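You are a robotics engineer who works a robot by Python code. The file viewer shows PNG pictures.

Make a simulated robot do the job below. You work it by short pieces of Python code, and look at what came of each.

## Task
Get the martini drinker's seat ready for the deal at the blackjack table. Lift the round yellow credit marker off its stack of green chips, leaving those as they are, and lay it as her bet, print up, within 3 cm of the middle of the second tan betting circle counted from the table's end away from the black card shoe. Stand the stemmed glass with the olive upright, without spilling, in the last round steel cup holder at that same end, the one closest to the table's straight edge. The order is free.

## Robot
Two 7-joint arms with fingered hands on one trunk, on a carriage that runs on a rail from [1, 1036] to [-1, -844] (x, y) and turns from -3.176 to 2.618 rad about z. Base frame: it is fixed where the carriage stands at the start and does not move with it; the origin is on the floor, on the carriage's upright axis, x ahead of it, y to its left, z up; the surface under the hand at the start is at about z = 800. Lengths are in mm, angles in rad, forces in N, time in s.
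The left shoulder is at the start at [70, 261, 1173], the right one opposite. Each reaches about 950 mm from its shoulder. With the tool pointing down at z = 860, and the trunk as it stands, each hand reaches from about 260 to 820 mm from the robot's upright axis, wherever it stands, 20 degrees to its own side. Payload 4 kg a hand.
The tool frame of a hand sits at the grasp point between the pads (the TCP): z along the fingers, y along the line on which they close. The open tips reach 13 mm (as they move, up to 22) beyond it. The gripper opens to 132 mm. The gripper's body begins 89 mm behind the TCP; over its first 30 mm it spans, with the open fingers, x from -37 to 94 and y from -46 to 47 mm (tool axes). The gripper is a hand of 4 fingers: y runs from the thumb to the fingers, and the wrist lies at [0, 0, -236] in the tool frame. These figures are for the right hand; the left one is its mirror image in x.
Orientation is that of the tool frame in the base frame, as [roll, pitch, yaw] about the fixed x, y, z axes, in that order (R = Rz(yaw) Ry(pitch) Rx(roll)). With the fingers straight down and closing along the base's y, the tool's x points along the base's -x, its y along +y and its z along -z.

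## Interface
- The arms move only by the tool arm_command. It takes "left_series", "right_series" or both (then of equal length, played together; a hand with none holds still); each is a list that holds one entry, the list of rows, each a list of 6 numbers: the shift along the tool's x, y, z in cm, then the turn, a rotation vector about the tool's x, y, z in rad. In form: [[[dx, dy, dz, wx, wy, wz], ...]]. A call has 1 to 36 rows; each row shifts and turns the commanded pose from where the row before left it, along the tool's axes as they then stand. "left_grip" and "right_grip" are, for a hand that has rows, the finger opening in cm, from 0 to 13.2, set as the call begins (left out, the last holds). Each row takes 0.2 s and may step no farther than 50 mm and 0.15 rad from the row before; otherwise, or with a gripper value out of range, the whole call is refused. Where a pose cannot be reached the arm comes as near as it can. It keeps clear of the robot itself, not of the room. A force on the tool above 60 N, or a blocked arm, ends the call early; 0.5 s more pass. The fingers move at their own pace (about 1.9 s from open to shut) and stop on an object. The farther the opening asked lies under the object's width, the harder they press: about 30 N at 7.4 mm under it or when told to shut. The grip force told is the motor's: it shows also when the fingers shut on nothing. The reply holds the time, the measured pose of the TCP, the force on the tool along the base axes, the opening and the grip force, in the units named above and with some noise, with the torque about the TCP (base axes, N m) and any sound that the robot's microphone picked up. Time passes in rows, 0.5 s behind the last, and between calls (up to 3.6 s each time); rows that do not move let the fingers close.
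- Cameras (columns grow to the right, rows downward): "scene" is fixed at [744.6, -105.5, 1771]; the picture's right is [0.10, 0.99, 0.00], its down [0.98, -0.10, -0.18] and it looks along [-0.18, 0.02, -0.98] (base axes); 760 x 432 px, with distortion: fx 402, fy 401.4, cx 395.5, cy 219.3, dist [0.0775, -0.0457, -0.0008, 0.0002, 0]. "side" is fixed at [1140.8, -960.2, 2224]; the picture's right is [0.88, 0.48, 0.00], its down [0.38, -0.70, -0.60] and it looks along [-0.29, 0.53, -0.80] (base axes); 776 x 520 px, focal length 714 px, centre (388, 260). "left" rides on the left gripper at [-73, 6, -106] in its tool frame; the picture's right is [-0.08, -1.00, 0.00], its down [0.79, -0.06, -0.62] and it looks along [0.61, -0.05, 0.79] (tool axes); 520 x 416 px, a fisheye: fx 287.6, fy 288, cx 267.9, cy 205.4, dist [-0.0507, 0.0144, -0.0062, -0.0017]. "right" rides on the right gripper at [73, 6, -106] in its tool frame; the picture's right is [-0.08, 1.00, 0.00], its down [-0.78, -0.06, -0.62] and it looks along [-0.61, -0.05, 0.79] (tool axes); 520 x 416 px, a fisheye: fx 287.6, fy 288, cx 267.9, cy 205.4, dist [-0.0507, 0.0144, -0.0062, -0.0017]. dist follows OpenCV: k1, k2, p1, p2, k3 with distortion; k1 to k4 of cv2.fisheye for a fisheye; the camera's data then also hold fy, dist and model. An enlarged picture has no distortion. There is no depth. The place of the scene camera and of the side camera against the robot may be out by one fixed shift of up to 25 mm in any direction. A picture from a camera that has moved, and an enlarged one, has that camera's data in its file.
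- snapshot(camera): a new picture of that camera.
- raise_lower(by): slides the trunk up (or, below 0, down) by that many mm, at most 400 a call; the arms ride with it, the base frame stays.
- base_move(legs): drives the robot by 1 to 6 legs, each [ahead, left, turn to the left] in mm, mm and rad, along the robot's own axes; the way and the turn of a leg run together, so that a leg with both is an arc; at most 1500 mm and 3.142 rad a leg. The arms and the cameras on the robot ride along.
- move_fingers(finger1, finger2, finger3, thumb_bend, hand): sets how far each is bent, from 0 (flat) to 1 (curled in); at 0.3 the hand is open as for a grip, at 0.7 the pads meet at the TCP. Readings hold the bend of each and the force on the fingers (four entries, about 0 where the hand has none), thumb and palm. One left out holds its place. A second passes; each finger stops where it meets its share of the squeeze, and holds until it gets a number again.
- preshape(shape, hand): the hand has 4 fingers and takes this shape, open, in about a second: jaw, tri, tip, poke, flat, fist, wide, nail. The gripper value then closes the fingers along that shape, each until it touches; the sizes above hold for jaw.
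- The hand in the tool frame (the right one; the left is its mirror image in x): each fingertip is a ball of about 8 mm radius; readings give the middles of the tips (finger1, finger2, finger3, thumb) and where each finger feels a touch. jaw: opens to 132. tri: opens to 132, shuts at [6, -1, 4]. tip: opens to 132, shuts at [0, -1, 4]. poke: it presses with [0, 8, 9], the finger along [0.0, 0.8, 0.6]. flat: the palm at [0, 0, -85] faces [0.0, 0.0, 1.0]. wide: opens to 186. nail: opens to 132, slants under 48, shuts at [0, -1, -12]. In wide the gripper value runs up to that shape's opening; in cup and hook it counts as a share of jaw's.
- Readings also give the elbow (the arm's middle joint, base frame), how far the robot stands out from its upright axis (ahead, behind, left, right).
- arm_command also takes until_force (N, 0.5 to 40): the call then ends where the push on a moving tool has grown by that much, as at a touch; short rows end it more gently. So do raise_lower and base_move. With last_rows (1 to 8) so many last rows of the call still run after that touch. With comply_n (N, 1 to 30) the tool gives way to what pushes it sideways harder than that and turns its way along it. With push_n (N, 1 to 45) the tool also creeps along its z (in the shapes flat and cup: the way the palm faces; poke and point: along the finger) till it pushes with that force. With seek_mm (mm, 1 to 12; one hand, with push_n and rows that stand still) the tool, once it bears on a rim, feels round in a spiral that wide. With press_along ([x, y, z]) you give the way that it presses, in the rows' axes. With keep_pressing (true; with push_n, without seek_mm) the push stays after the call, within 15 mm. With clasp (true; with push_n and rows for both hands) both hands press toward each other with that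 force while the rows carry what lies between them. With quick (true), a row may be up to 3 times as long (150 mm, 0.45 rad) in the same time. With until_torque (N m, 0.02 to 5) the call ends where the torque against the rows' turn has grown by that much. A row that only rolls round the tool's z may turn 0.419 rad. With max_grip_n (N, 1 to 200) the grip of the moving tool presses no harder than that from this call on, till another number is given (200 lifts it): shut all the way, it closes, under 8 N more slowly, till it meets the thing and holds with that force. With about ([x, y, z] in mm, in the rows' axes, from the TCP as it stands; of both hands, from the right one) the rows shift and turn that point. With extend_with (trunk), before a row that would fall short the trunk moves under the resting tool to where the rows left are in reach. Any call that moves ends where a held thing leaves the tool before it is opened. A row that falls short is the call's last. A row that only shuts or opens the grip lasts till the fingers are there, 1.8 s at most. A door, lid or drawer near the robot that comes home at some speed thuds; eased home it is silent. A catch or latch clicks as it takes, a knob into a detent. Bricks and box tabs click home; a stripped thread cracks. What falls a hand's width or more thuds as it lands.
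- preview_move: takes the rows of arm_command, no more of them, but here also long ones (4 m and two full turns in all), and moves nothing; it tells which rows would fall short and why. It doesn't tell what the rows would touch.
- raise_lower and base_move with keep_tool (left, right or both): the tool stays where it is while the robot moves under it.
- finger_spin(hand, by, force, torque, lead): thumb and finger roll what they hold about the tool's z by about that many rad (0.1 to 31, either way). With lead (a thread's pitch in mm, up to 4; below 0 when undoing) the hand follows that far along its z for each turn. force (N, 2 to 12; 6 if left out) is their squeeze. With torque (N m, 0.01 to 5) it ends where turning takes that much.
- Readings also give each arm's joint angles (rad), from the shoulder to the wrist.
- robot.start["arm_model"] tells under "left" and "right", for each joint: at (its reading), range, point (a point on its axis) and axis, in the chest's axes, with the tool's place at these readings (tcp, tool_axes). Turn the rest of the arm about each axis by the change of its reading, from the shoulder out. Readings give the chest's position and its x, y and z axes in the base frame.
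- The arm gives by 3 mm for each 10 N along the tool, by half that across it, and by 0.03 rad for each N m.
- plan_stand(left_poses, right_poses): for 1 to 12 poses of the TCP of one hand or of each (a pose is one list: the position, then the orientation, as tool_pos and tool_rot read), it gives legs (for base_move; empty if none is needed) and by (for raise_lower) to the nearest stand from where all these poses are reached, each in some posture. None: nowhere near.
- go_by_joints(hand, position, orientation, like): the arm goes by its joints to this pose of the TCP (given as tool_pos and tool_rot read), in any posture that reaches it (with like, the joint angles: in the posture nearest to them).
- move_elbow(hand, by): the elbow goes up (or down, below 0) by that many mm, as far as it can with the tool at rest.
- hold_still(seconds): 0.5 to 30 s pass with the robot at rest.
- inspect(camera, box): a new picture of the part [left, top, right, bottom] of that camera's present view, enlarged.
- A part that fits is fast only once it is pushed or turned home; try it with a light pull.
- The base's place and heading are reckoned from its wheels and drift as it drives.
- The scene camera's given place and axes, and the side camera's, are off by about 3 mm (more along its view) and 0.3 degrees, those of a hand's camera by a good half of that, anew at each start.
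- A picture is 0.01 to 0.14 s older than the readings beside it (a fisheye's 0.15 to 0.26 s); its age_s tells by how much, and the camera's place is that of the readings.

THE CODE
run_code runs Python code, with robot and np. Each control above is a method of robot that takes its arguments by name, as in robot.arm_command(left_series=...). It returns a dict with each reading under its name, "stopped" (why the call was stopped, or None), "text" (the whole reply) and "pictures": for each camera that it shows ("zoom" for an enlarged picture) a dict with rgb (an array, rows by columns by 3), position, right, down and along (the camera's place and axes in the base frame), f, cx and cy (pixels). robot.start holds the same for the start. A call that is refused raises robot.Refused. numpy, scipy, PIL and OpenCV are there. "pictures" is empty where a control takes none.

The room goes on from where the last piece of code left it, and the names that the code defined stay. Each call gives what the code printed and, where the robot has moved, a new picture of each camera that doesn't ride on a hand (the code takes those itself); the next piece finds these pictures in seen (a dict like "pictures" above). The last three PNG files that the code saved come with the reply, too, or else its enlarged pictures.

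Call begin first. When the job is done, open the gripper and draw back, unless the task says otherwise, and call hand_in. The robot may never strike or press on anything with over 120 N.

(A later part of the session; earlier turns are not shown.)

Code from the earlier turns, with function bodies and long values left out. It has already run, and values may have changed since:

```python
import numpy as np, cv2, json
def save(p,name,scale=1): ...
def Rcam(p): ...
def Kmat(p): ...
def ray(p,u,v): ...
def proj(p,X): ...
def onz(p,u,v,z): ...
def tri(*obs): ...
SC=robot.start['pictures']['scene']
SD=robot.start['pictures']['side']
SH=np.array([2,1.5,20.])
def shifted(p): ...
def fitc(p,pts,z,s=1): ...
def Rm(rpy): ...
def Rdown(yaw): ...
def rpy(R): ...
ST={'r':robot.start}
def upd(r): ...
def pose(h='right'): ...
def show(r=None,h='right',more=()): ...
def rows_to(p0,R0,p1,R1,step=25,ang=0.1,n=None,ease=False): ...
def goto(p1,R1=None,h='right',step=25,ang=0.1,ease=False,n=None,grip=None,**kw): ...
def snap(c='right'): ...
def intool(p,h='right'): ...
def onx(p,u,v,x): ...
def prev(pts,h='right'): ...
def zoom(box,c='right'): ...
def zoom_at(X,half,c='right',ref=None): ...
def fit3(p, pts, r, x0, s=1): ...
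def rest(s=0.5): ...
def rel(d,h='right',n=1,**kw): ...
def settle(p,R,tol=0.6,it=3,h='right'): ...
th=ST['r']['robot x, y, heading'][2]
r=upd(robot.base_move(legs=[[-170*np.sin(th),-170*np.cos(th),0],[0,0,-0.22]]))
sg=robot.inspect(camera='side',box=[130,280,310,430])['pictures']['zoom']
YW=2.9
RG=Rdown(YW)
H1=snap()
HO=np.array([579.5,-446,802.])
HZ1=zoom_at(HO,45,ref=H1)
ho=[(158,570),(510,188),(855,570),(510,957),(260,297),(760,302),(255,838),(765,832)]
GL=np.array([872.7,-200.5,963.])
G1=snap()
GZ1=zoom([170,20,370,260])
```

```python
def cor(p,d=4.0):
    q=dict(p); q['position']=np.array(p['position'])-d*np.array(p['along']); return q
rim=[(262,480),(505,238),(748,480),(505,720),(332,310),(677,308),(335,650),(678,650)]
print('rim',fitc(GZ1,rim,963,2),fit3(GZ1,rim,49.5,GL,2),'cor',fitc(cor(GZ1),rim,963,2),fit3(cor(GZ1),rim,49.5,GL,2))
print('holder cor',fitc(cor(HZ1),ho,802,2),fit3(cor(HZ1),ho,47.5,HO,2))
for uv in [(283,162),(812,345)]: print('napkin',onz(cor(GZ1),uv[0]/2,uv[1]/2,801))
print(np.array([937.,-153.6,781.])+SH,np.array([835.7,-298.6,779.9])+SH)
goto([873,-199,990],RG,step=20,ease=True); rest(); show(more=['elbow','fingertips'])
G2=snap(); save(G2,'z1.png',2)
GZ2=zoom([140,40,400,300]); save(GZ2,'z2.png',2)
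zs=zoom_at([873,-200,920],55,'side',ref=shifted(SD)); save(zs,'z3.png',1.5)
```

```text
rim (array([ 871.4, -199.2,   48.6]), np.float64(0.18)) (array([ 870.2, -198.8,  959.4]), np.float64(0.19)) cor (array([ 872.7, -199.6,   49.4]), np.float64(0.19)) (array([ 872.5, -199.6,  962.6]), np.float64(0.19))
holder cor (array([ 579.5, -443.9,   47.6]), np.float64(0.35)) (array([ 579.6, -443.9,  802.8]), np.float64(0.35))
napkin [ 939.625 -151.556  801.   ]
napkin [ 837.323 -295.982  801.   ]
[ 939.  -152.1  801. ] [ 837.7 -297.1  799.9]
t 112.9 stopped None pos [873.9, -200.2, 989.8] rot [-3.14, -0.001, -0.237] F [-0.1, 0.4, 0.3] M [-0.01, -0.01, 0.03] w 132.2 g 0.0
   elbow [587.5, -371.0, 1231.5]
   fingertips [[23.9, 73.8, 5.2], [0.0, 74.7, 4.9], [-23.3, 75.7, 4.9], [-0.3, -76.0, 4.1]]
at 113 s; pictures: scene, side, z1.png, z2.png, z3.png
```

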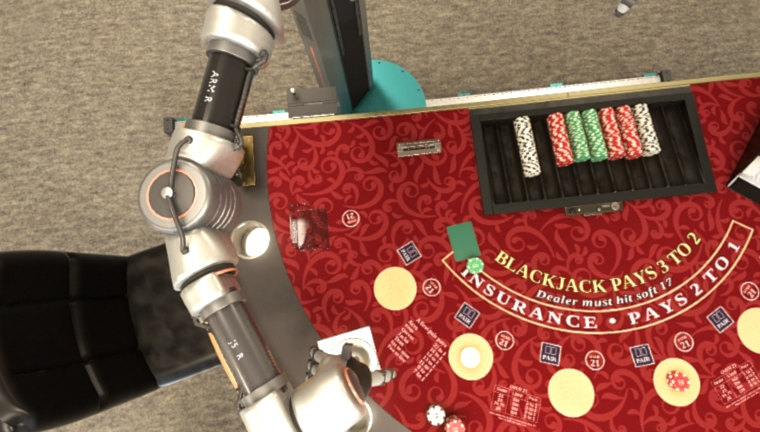

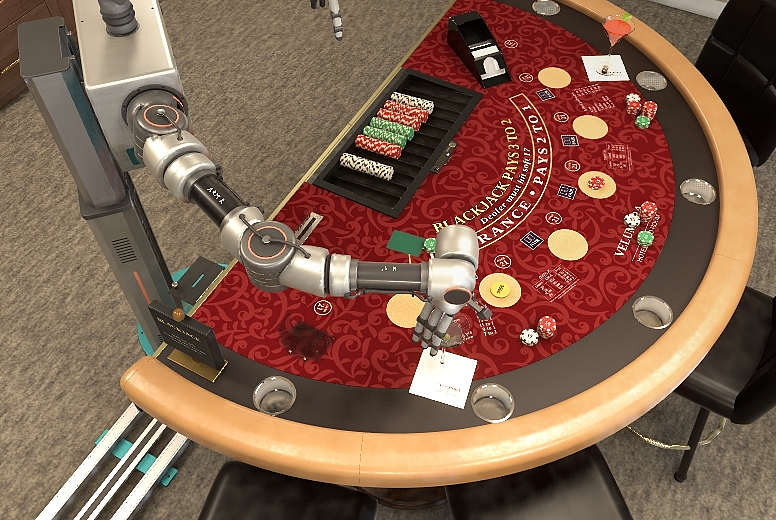

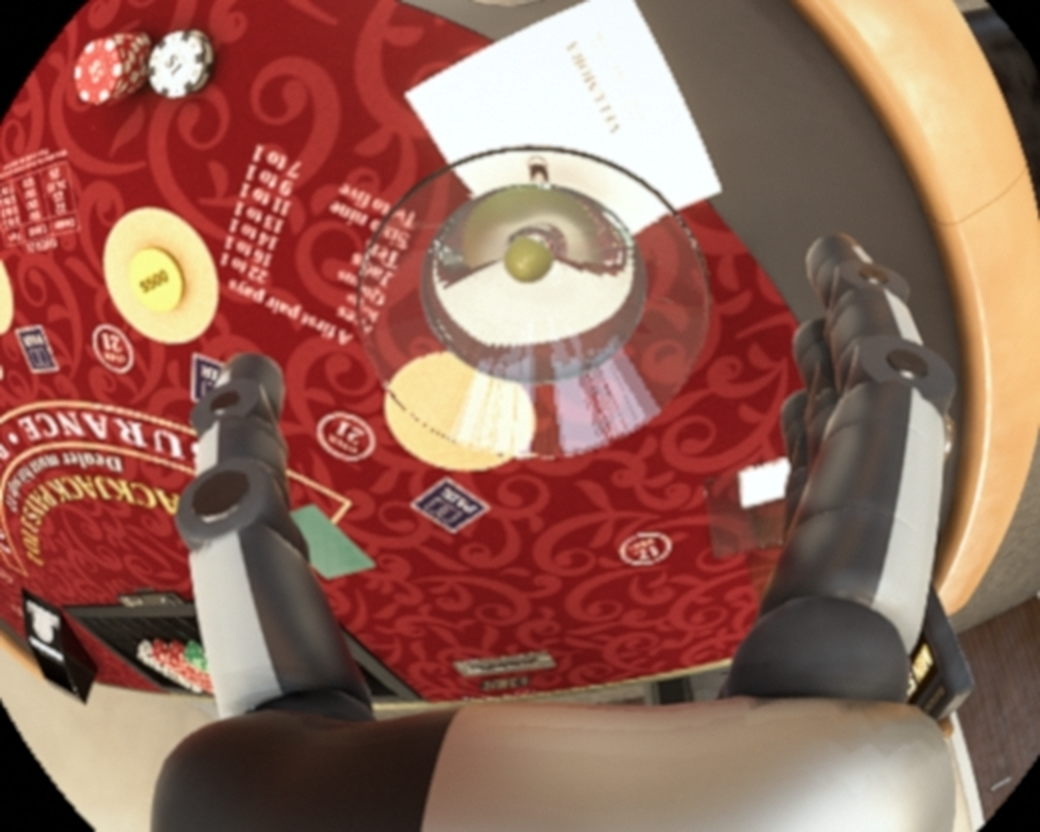

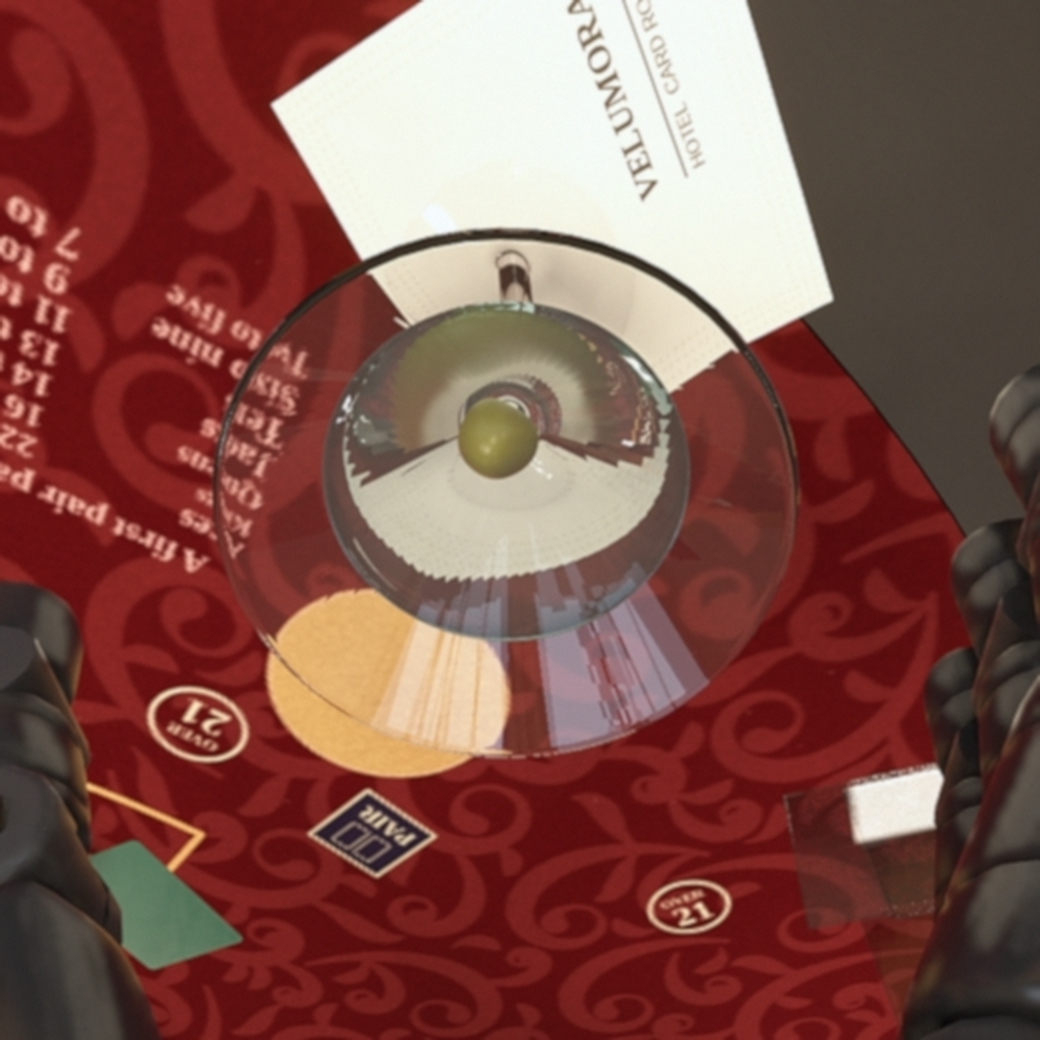

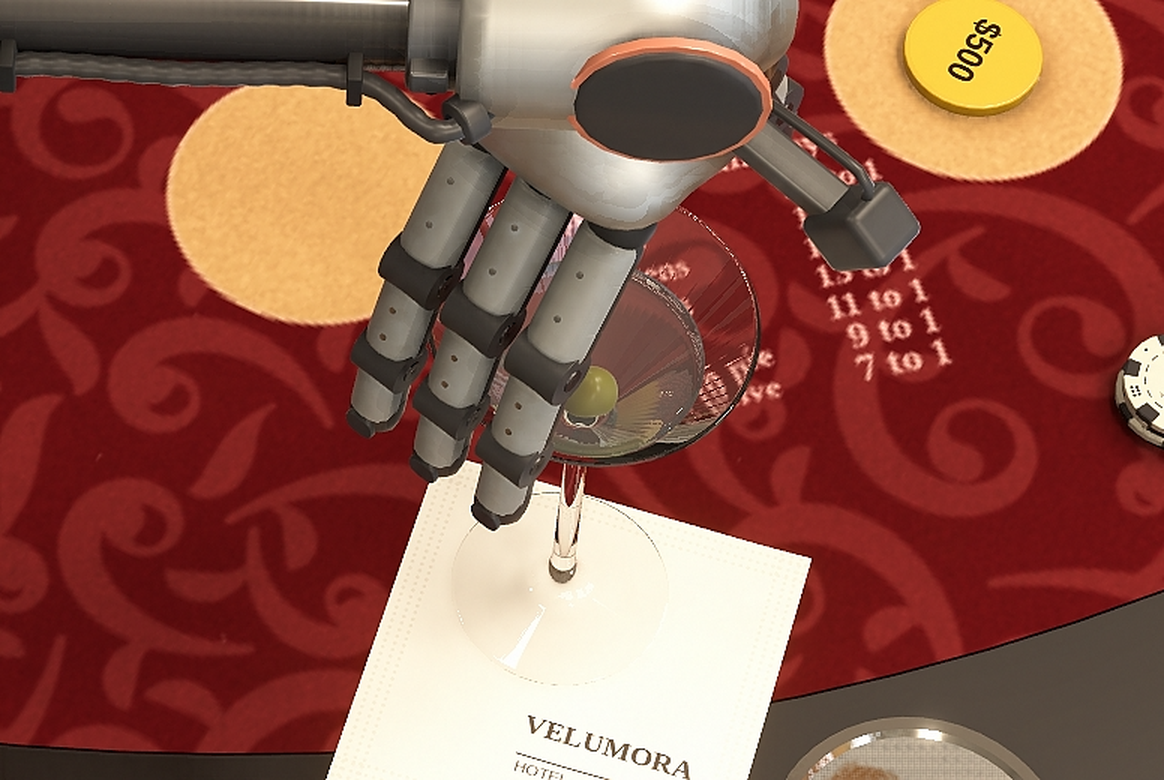

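```python
rim2=[(213,492),(505,227),(800,490),(505,758),(300,303),(715,303),(295,678),(712,681)]
print(fit3(cor(GZ2),rim2,49.5,GL,2))
goto([872.3,-201,957.5],RG,n=10,until_force=3); rest(); show(more=['elbow','fingertips','finger forces'])
r=upd(robot.arm_command(right_series=[[[0]*6]*3],right_grip=11.2)); rest(); show(more=['fingertips','finger forces','touch'])
G3=snap(); save(G3,'z1.png',2)
GZ3=zoom([110,40,430,330]); save(GZ3,'z2.png',2)
zs=zoom_at([873,-200,920],55,'side',ref=shifted(SD)); save(zs,'z3.png',1.5)
```

```text
(array([ 871.4, -199.6,  962.5]), np.float64(0.28))
t 115.7 stopped None pos [872.7, -201.0, 958.1] rot [-3.14, -0.001, -0.243] F [0.1, 0.1, -0.4] M [0.01, -0.03, 0.01] w 132.2 g 0.0
   elbow [588.4, -372.2, 1217.2]
   fingertips [[23.9, 73.8, 5.2], [0.0, 74.7, 4.9], [-23.3, 75.7, 4.9], [-0.3, -76.0, 4.1]]
   finger forces [0.1, 0.0, 0.0, 0.1, 0.0, 0.1]
t 118.2 stopped None pos [872.7, -201.1, 958.1] rot [-3.14, -0.001, -0.243] F [0.2, 0.6, 0.6] M [-0.02, -0.01, -0.02] w 111.9 g 0.1
   fingertips [[23.1, 64.6, 4.8], [0.5, 63.9, 5.7], [-22.9, 64.3, 4.5], [0.2, -64.6, 2.2]]
   finger forces [0.1, 0.1, 0.0, 0.1, 0.0, 0.0]
   touch None
at 118 s; pictures: scene, side, z1.png, z2.png, z3.png
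```

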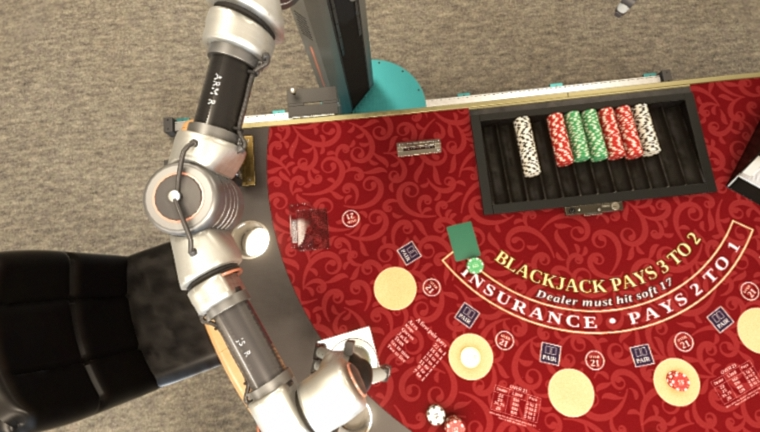

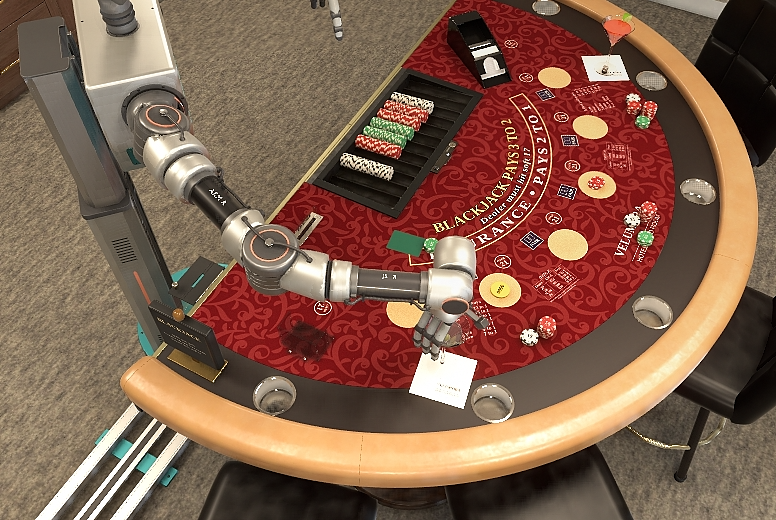

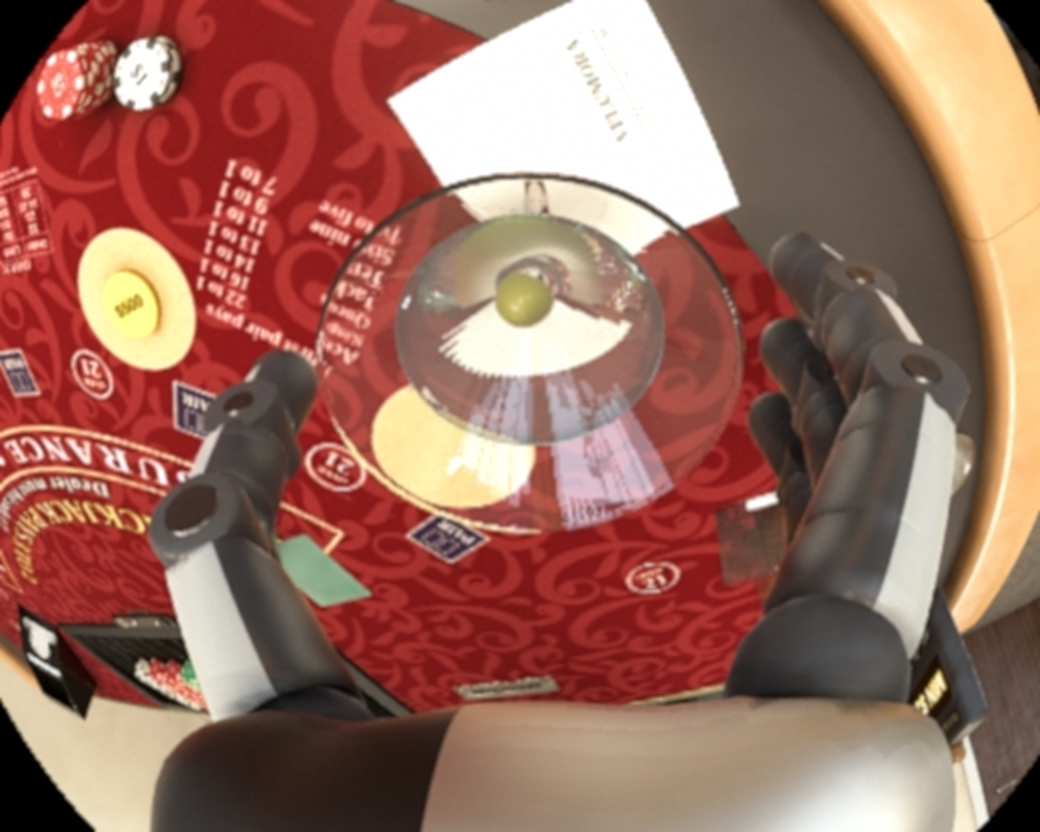

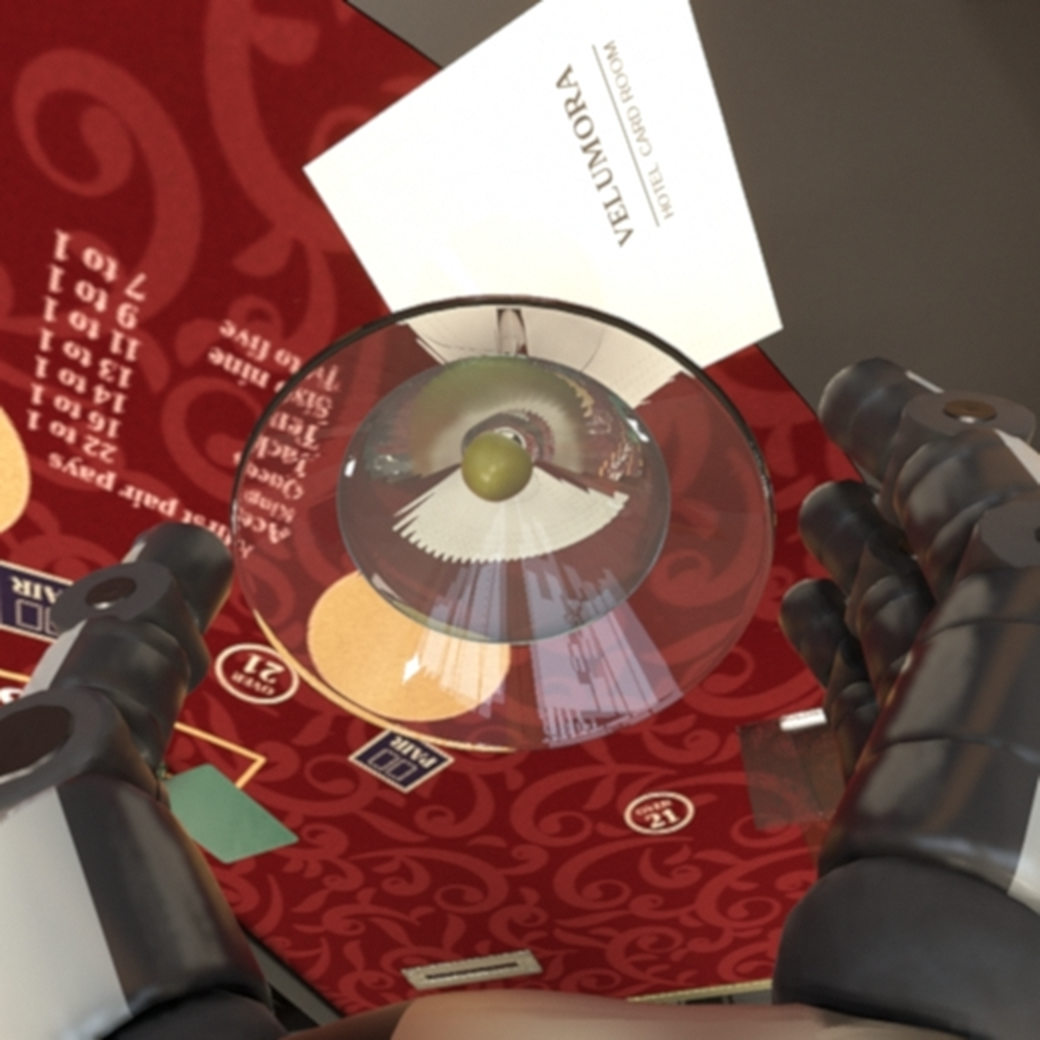

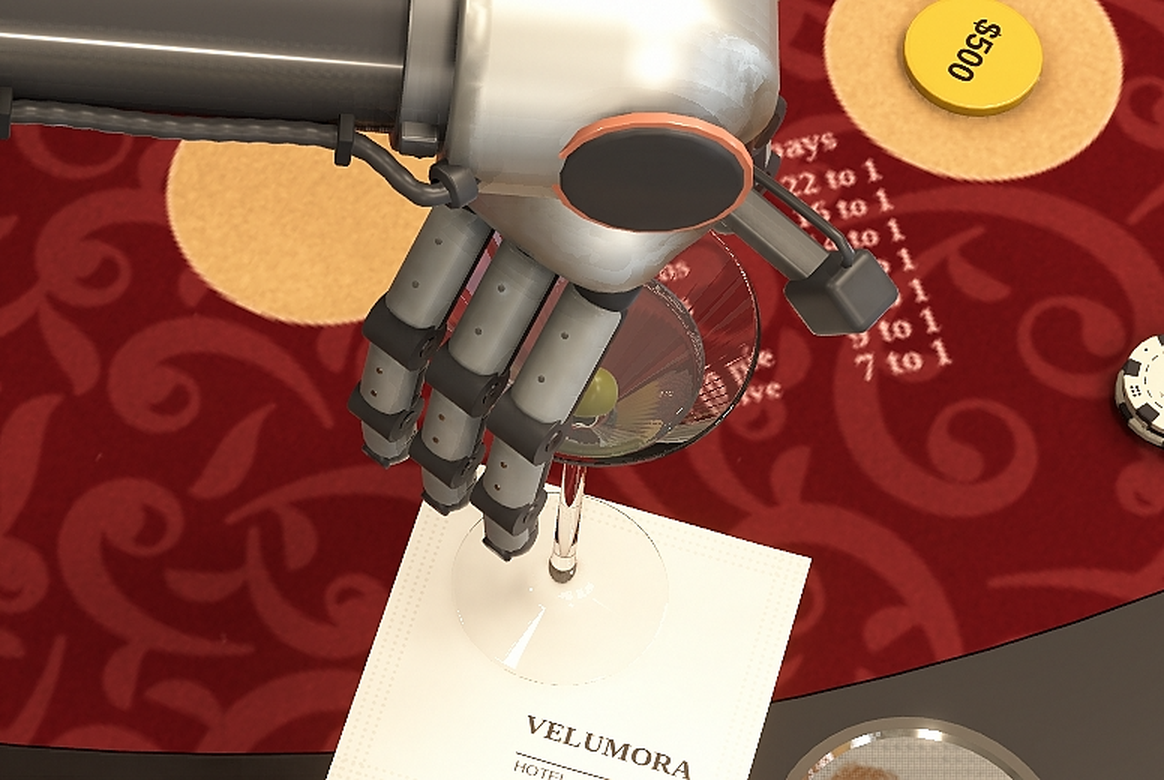

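```python
rim3=[(232,522),(505,295),(776,522),(505,752),(315,358),(700,363),(310,685),(700,683)]
print(fit3(cor(GZ3),rim3,49.5,GL,2))
r=upd(robot.arm_command(right_series=[[[0]*6]*10],right_grip=0,max_grip_n=6)); show(more=['fingertips','finger forces','touch'])
rest(1.5); show(more=['fingertips','finger forces','touch','mean force'])
GZ4=zoom([110,40,430,330]); save(GZ4,'z2.png',2)
zs=zoom_at([873,-200,920],55,'side',ref=shifted(SD)); save(zs,'z3.png',1.5)
```

```text
(array([ 872.8, -198.9,  964.4]), np.float64(0.36))
t 121.6 stopped None pos [872.8, -201.0, 957.7] rot [-3.138, -0.001, -0.243] F [0.2, 0.5, -0.4] M [0.03, 0.01, 0.0] w 79.6 g 6.2
   fingertips [[22.6, 43.5, 4.8], [-0.1, 51.6, 4.8], [-22.7, 45.4, 5.3], [-0.1, -54.8, 2.9]]
   finger forces [2.7, 2.4, 2.6, 0.1, 8.2, 0.0]
   touch [[20.7, 43.3, -4.0], [0.3, 49.1, -5.8], [-20.3, 43.4, -3.8], [-0.1, -47.9, -5.6]]
t 123.1 stopped None pos [872.8, -201.0, 957.7] rot [-3.138, -0.001, -0.243] F [-0.1, 1.2, 0.0] M [0.05, 0.03, -0.03] w 79.6 g 5.8
   fingertips [[22.6, 43.5, 4.8], [-0.1, 51.6, 4.8], [-22.7, 45.4, 5.3], [-0.1, -54.8, 2.9]]
   finger forces [2.6, 2.4, 2.7, 0.0, 8.2, 0.0]
   touch [[20.5, 42.5, -3.9], [-0.2, 49.9, -5.4], [-21.1, 43.2, -4.2], [0.1, -46.8, -5.6]]
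   mean force [-0.04, 0.23, -0.06]
at 123 s; pictures: scene, side, z2.png, z3.png
```

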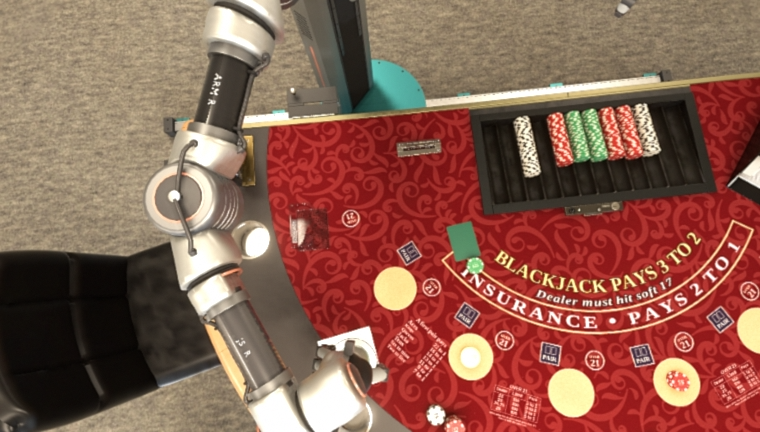

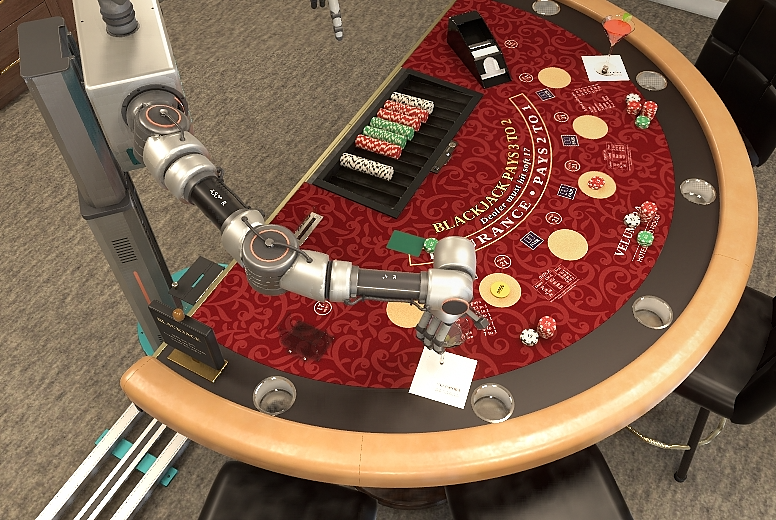

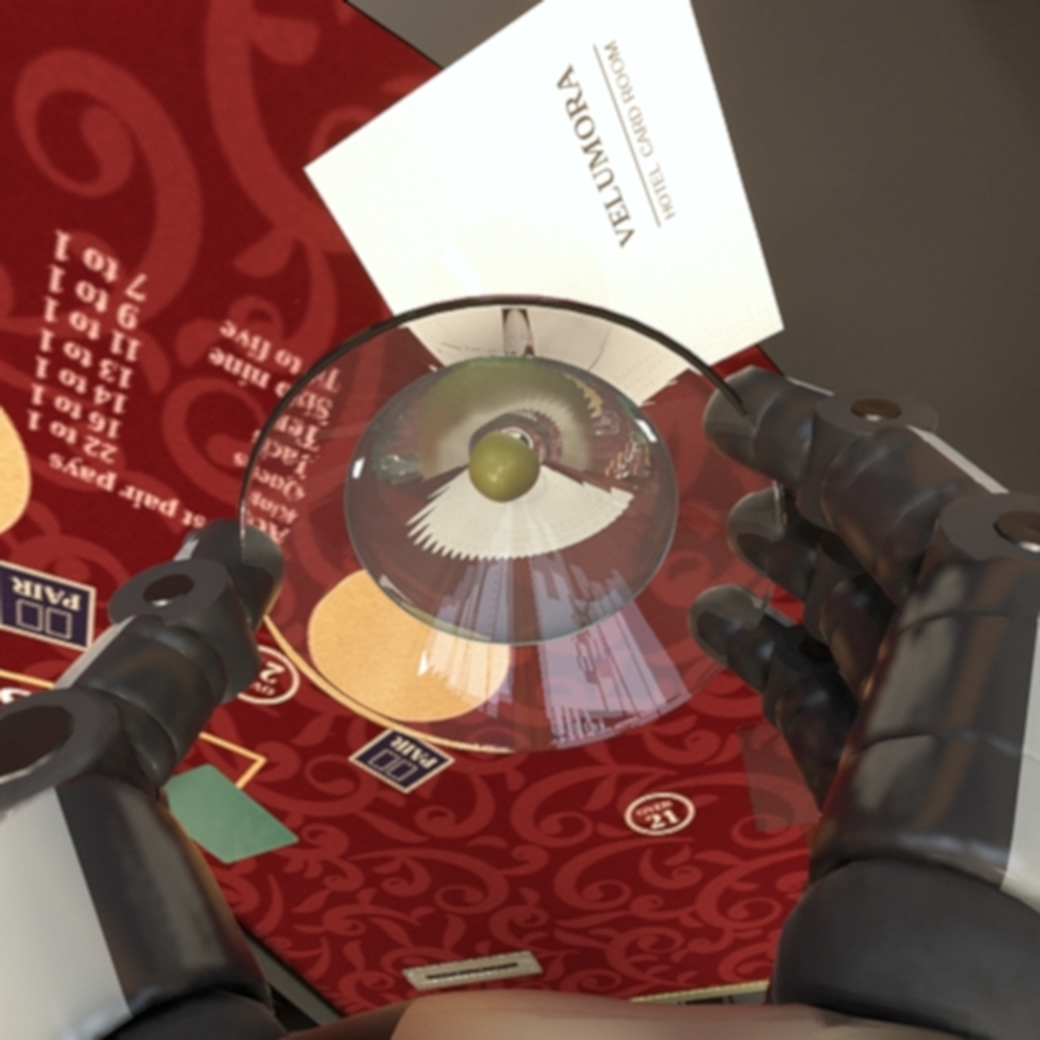

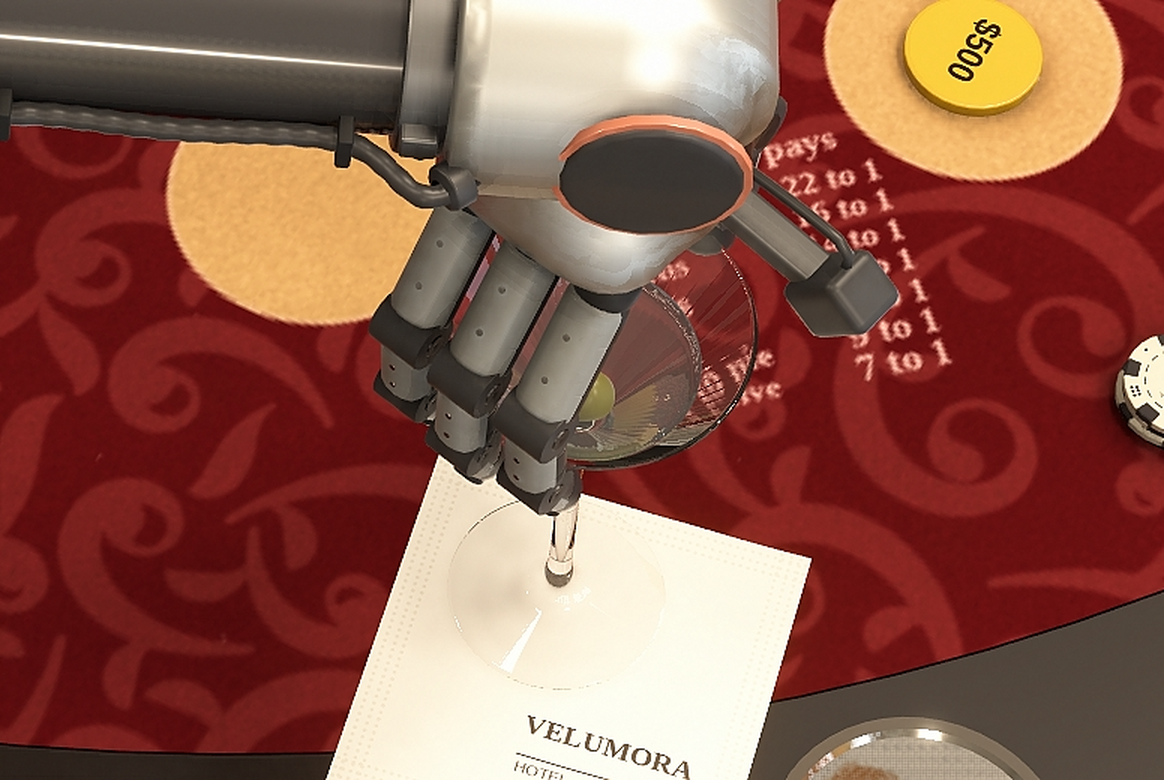

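```python
r=upd(robot.arm_command(right_series=[[[0]*6]*4],right_grip=0,max_grip_n=8)); show(more=['fingertips','finger forces','touch'])
rel([0,0,10],n=8); rest(2.0); show(more=['fingertips','finger forces','touch','mean force'])
GZ5=zoom([110,40,430,330]); save(GZ5,'z2.png',2)
zs=zoom_at([873,-200,920],55,'side',ref=shifted(SD)); save(zs,'z3.png',1.5)
```

```text
t 124.0 stopped None pos [872.8, -200.9, 957.7] rot [-3.138, -0.001, -0.243] F [-0.5, 0.0, 0.3] M [0.06, 0.0, 0.02] w 79.7 g 7.6
   fingertips [[22.6, 43.5, 4.8], [-0.1, 51.0, 6.2], [-22.7, 45.4, 5.3], [-0.1, -54.8, 2.9]]
   finger forces [3.1, 2.5, 3.6, 0.1, 10.4, 0.1]
   touch [[21.0, 43.0, -4.6], [-0.1, 49.1, -6.0], [-20.9, 43.7, -4.2], [-0.2, -48.1, -4.9]]
t 127.9 stopped None pos [870.8, -202.5, 967.6] rot [-3.14, -0.001, -0.243] F [0.2, -0.1, -2.3] M [-0.02, 0.01, 0.0] w 79.6 g 7.8
   fingertips [[22.6, 43.5, 4.8], [-0.1, 51.0, 6.2], [-22.7, 45.4, 5.3], [-0.1, -54.8, 2.9]]
   finger forces [3.4, 2.7, 3.8, 0.1, 10.3, 0.0]
   touch [[21.1, 41.8, -3.7], [0.4, 49.0, -6.5], [-21.0, 43.1, -4.2], [-0.2, -47.5, -5.3]]
   mean force [0.17, 0.03, -2.23]
at 128 s; pictures: scene, side, z2.png, z3.png
```

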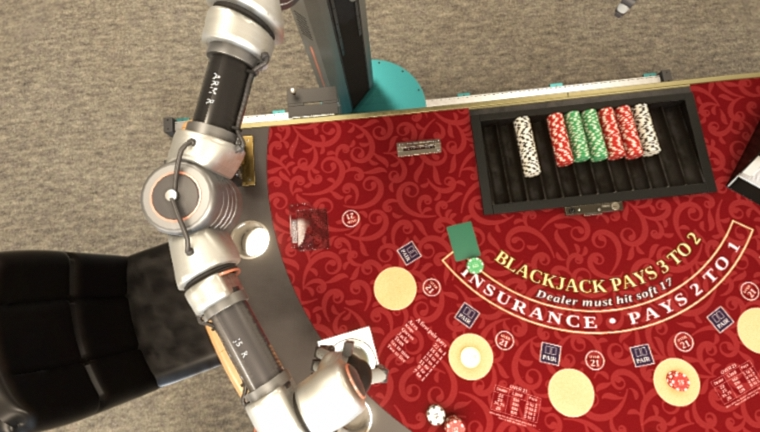

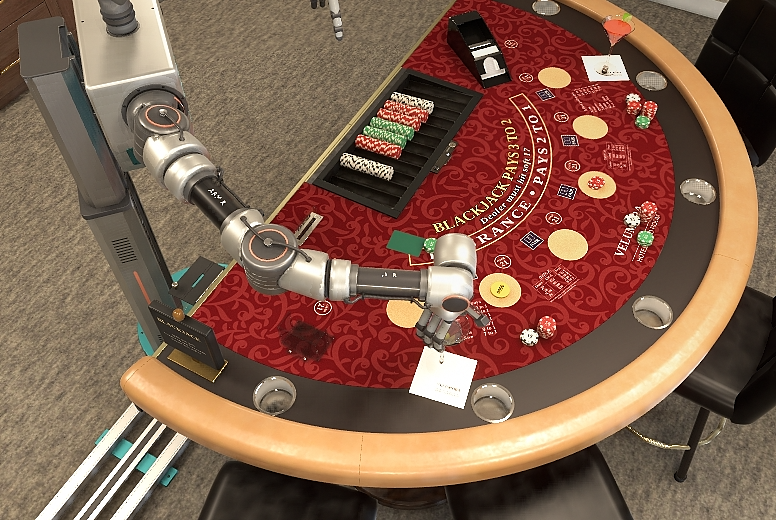

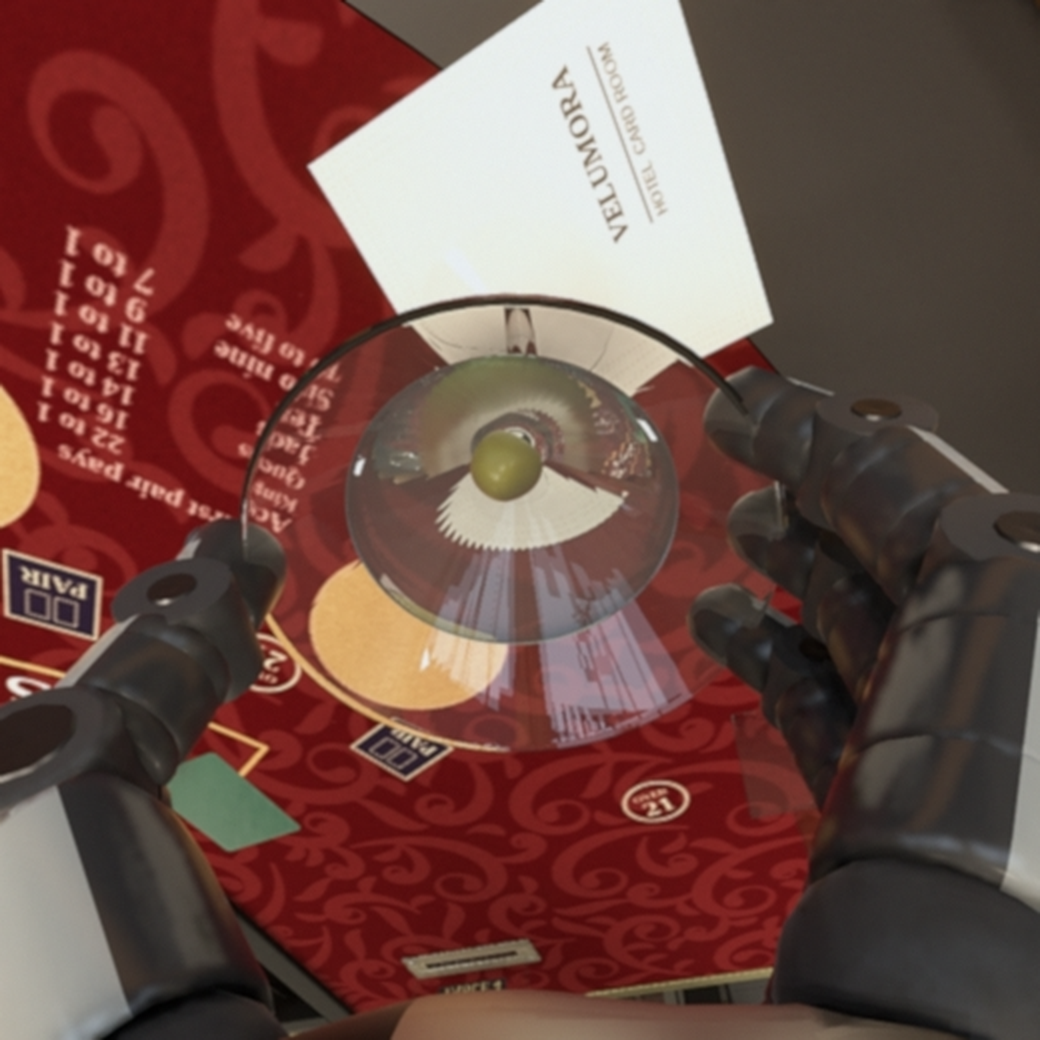

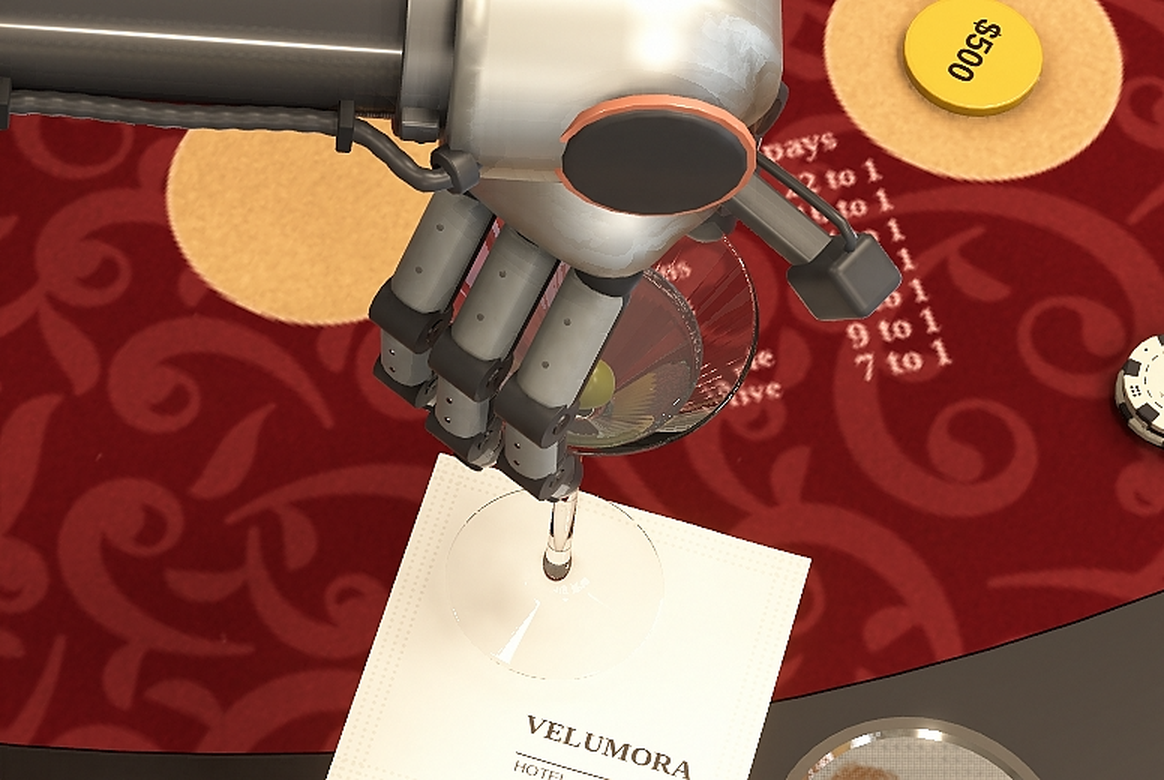

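```python
goto([871,-202,1060],RG,n=18,ease=True); rest(1.0); show(more=['finger forces','touch','mean force'])
t=np.array(ST['r']['right_touch'],float)
if t[:,2].max()<-2:
    goto([579.5,-444.5,1060],RG,n=36,ease=True); rest(1.0); show(more=['finger forces','touch','mean force','elbow'])
    goto([579.5,-444.5,985],RG,n=16,ease=True); rest(1.5); show(more=['finger forces','touch','mean force','elbow'])
H2=snap(); save(H2,'z1.png',2)
HZ2=zoom([205,10,335,140]); save(HZ2,'z2.png',2)
zs=zoom_at([579.5,-446,830],38,'side',ref=shifted(SD)); save(zs,'z3.png',1.5)
```

```text
t 132.8 stopped None pos [872.2, -200.9, 1058.6] rot [-3.14, -0.001, -0.243] F [0.0, 0.2, -2.3] M [0.01, 0.02, 0.0] w 79.6 g 8.2
   finger forces [3.3, 2.6, 3.8, 0.0, 10.2, 0.0]
   touch [[21.3, 43.1, -3.3], [0.4, 49.5, -5.7], [-20.7, 43.2, -3.5], [-0.3, -47.2, -5.0]]
   mean force [0.16, -0.07, -2.17]
t 141.1 stopped None pos [580.6, -445.0, 1061.6] rot [3.141, 0.005, -0.245] F [0.0, 0.5, -2.3] M [0.02, -0.01, -0.02] w 79.7 g 8.1
   finger forces [3.4, 2.6, 3.8, 0.1, 10.0, 0.0]
   touch [[21.2, 43.2, -4.6], [0.2, 49.0, -5.6], [-21.3, 43.1, -4.1], [-0.2, -48.7, -4.7]]
   mean force [0.06, -0.16, -2.07]
   elbow [293.8, -609.3, 1290.0]
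t 146.0 stopped None pos [577.3, -444.8, 985.4] rot [-3.141, -0.003, -0.235] F [-0.2, 0.7, -2.0] M [0.0, -0.01, 0.01] w 79.6 g 8.0
   finger forces [3.3, 2.5, 3.7, 0.0, 9.9, 0.0]
   touch [[20.9, 42.8, -3.7], [-0.4, 48.6, -6.4], [-21.4, 42.8, -3.7], [0.7, -48.0, -4.9]]
   mean force [0.16, 0.05, -2.0]
   elbow [292.0, -610.9, 1266.7]
at 146 s; pictures: scene, side, z1.png, z2.png, z3.png
```

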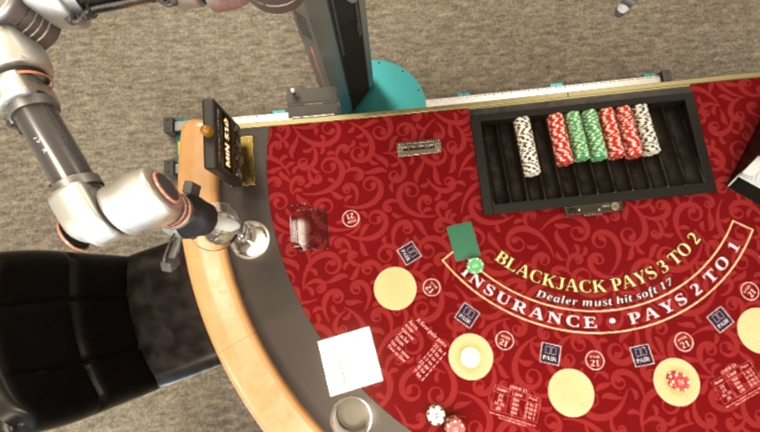

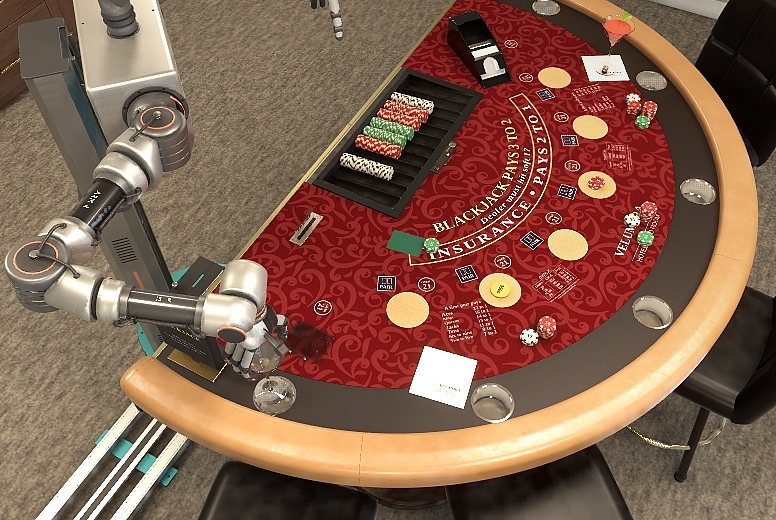

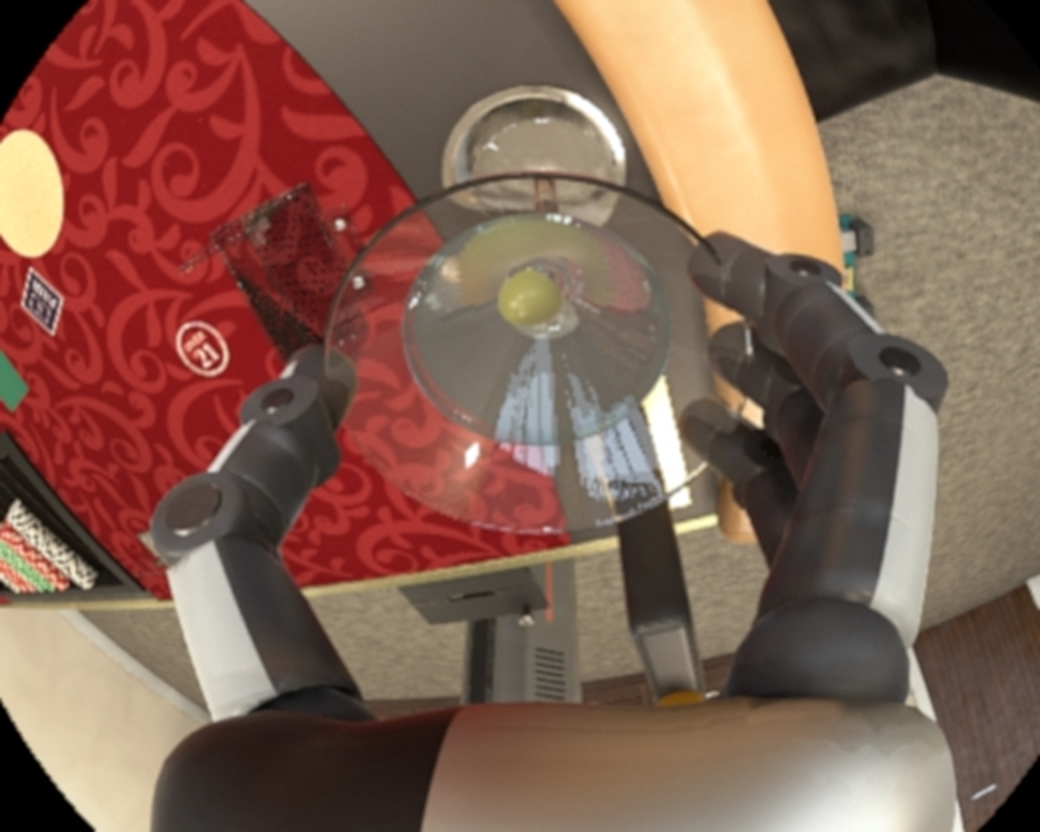

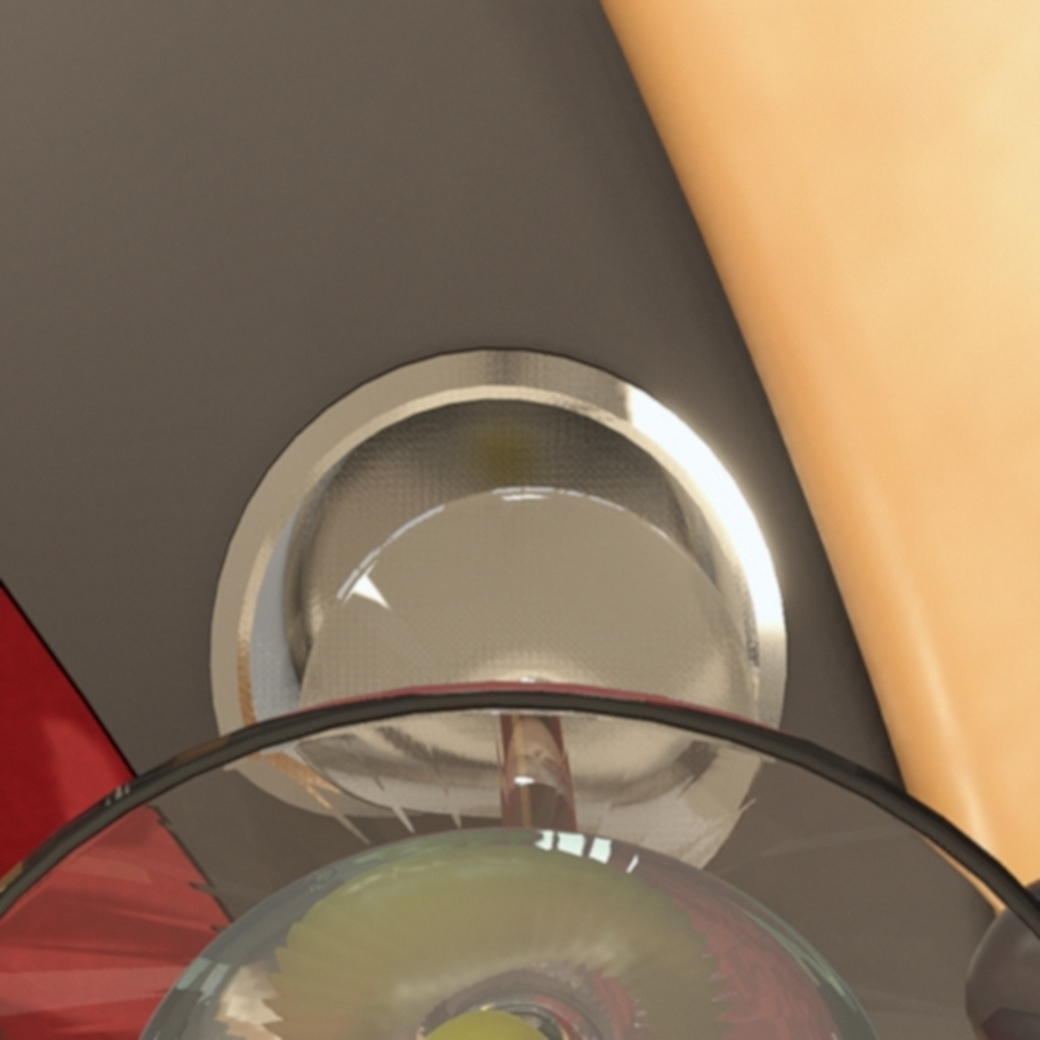

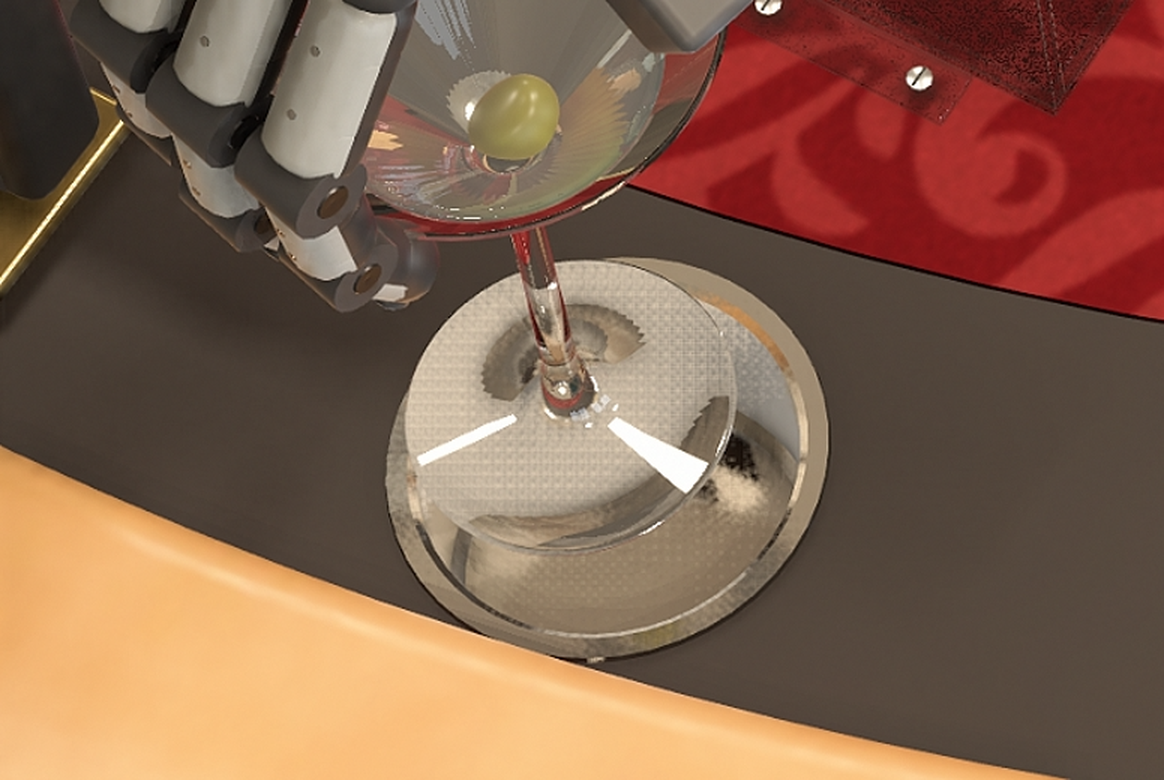

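```python
zf=802+985.4-957.7
Z=shifted(zs)
f_s=fitc(Z,[(404,425),(590,260),(738,385),(560,553),(460,307),(690,295),(695,490),(450,520)],zf,1.5)
h_s=fitc(Z,[(385,480),(830,440),(600,658),(640,257),(770,313),(760,590),(450,610)],802,1.5)
print('side foot',f_s,'holder',h_s,'diff',f_s[0][:2]-h_s[0][:2])
Z=cor(HZ2)
f_h=fitc(Z,[(300,700),(335,602),(420,520),(530,487),(630,507),(715,585),(755,700)],zf,2)
h_h=fitc(Z,[(210,655),(240,520),(340,397),(500,348),(650,392),(755,515),(787,650)],802,2)
print('hand foot',f_h,'holder',h_h,'diff',f_h[0][:2]-h_h[0][:2])
```

```text
side foot (array([ 577.1, -449.9,   34.8]), np.float64(0.73)) holder (array([ 579.8, -446. ,   47.5]), np.float64(0.64)) diff [-2.7 -3.9]
hand foot (array([ 577. , -447.4,   35.1]), np.float64(0.41)) holder (array([ 579.8, -443.4,   47.8]), np.float64(0.13)) diff [-2.8 -4. ]
at 146 s; pictures: none, as the robot has not moved
```

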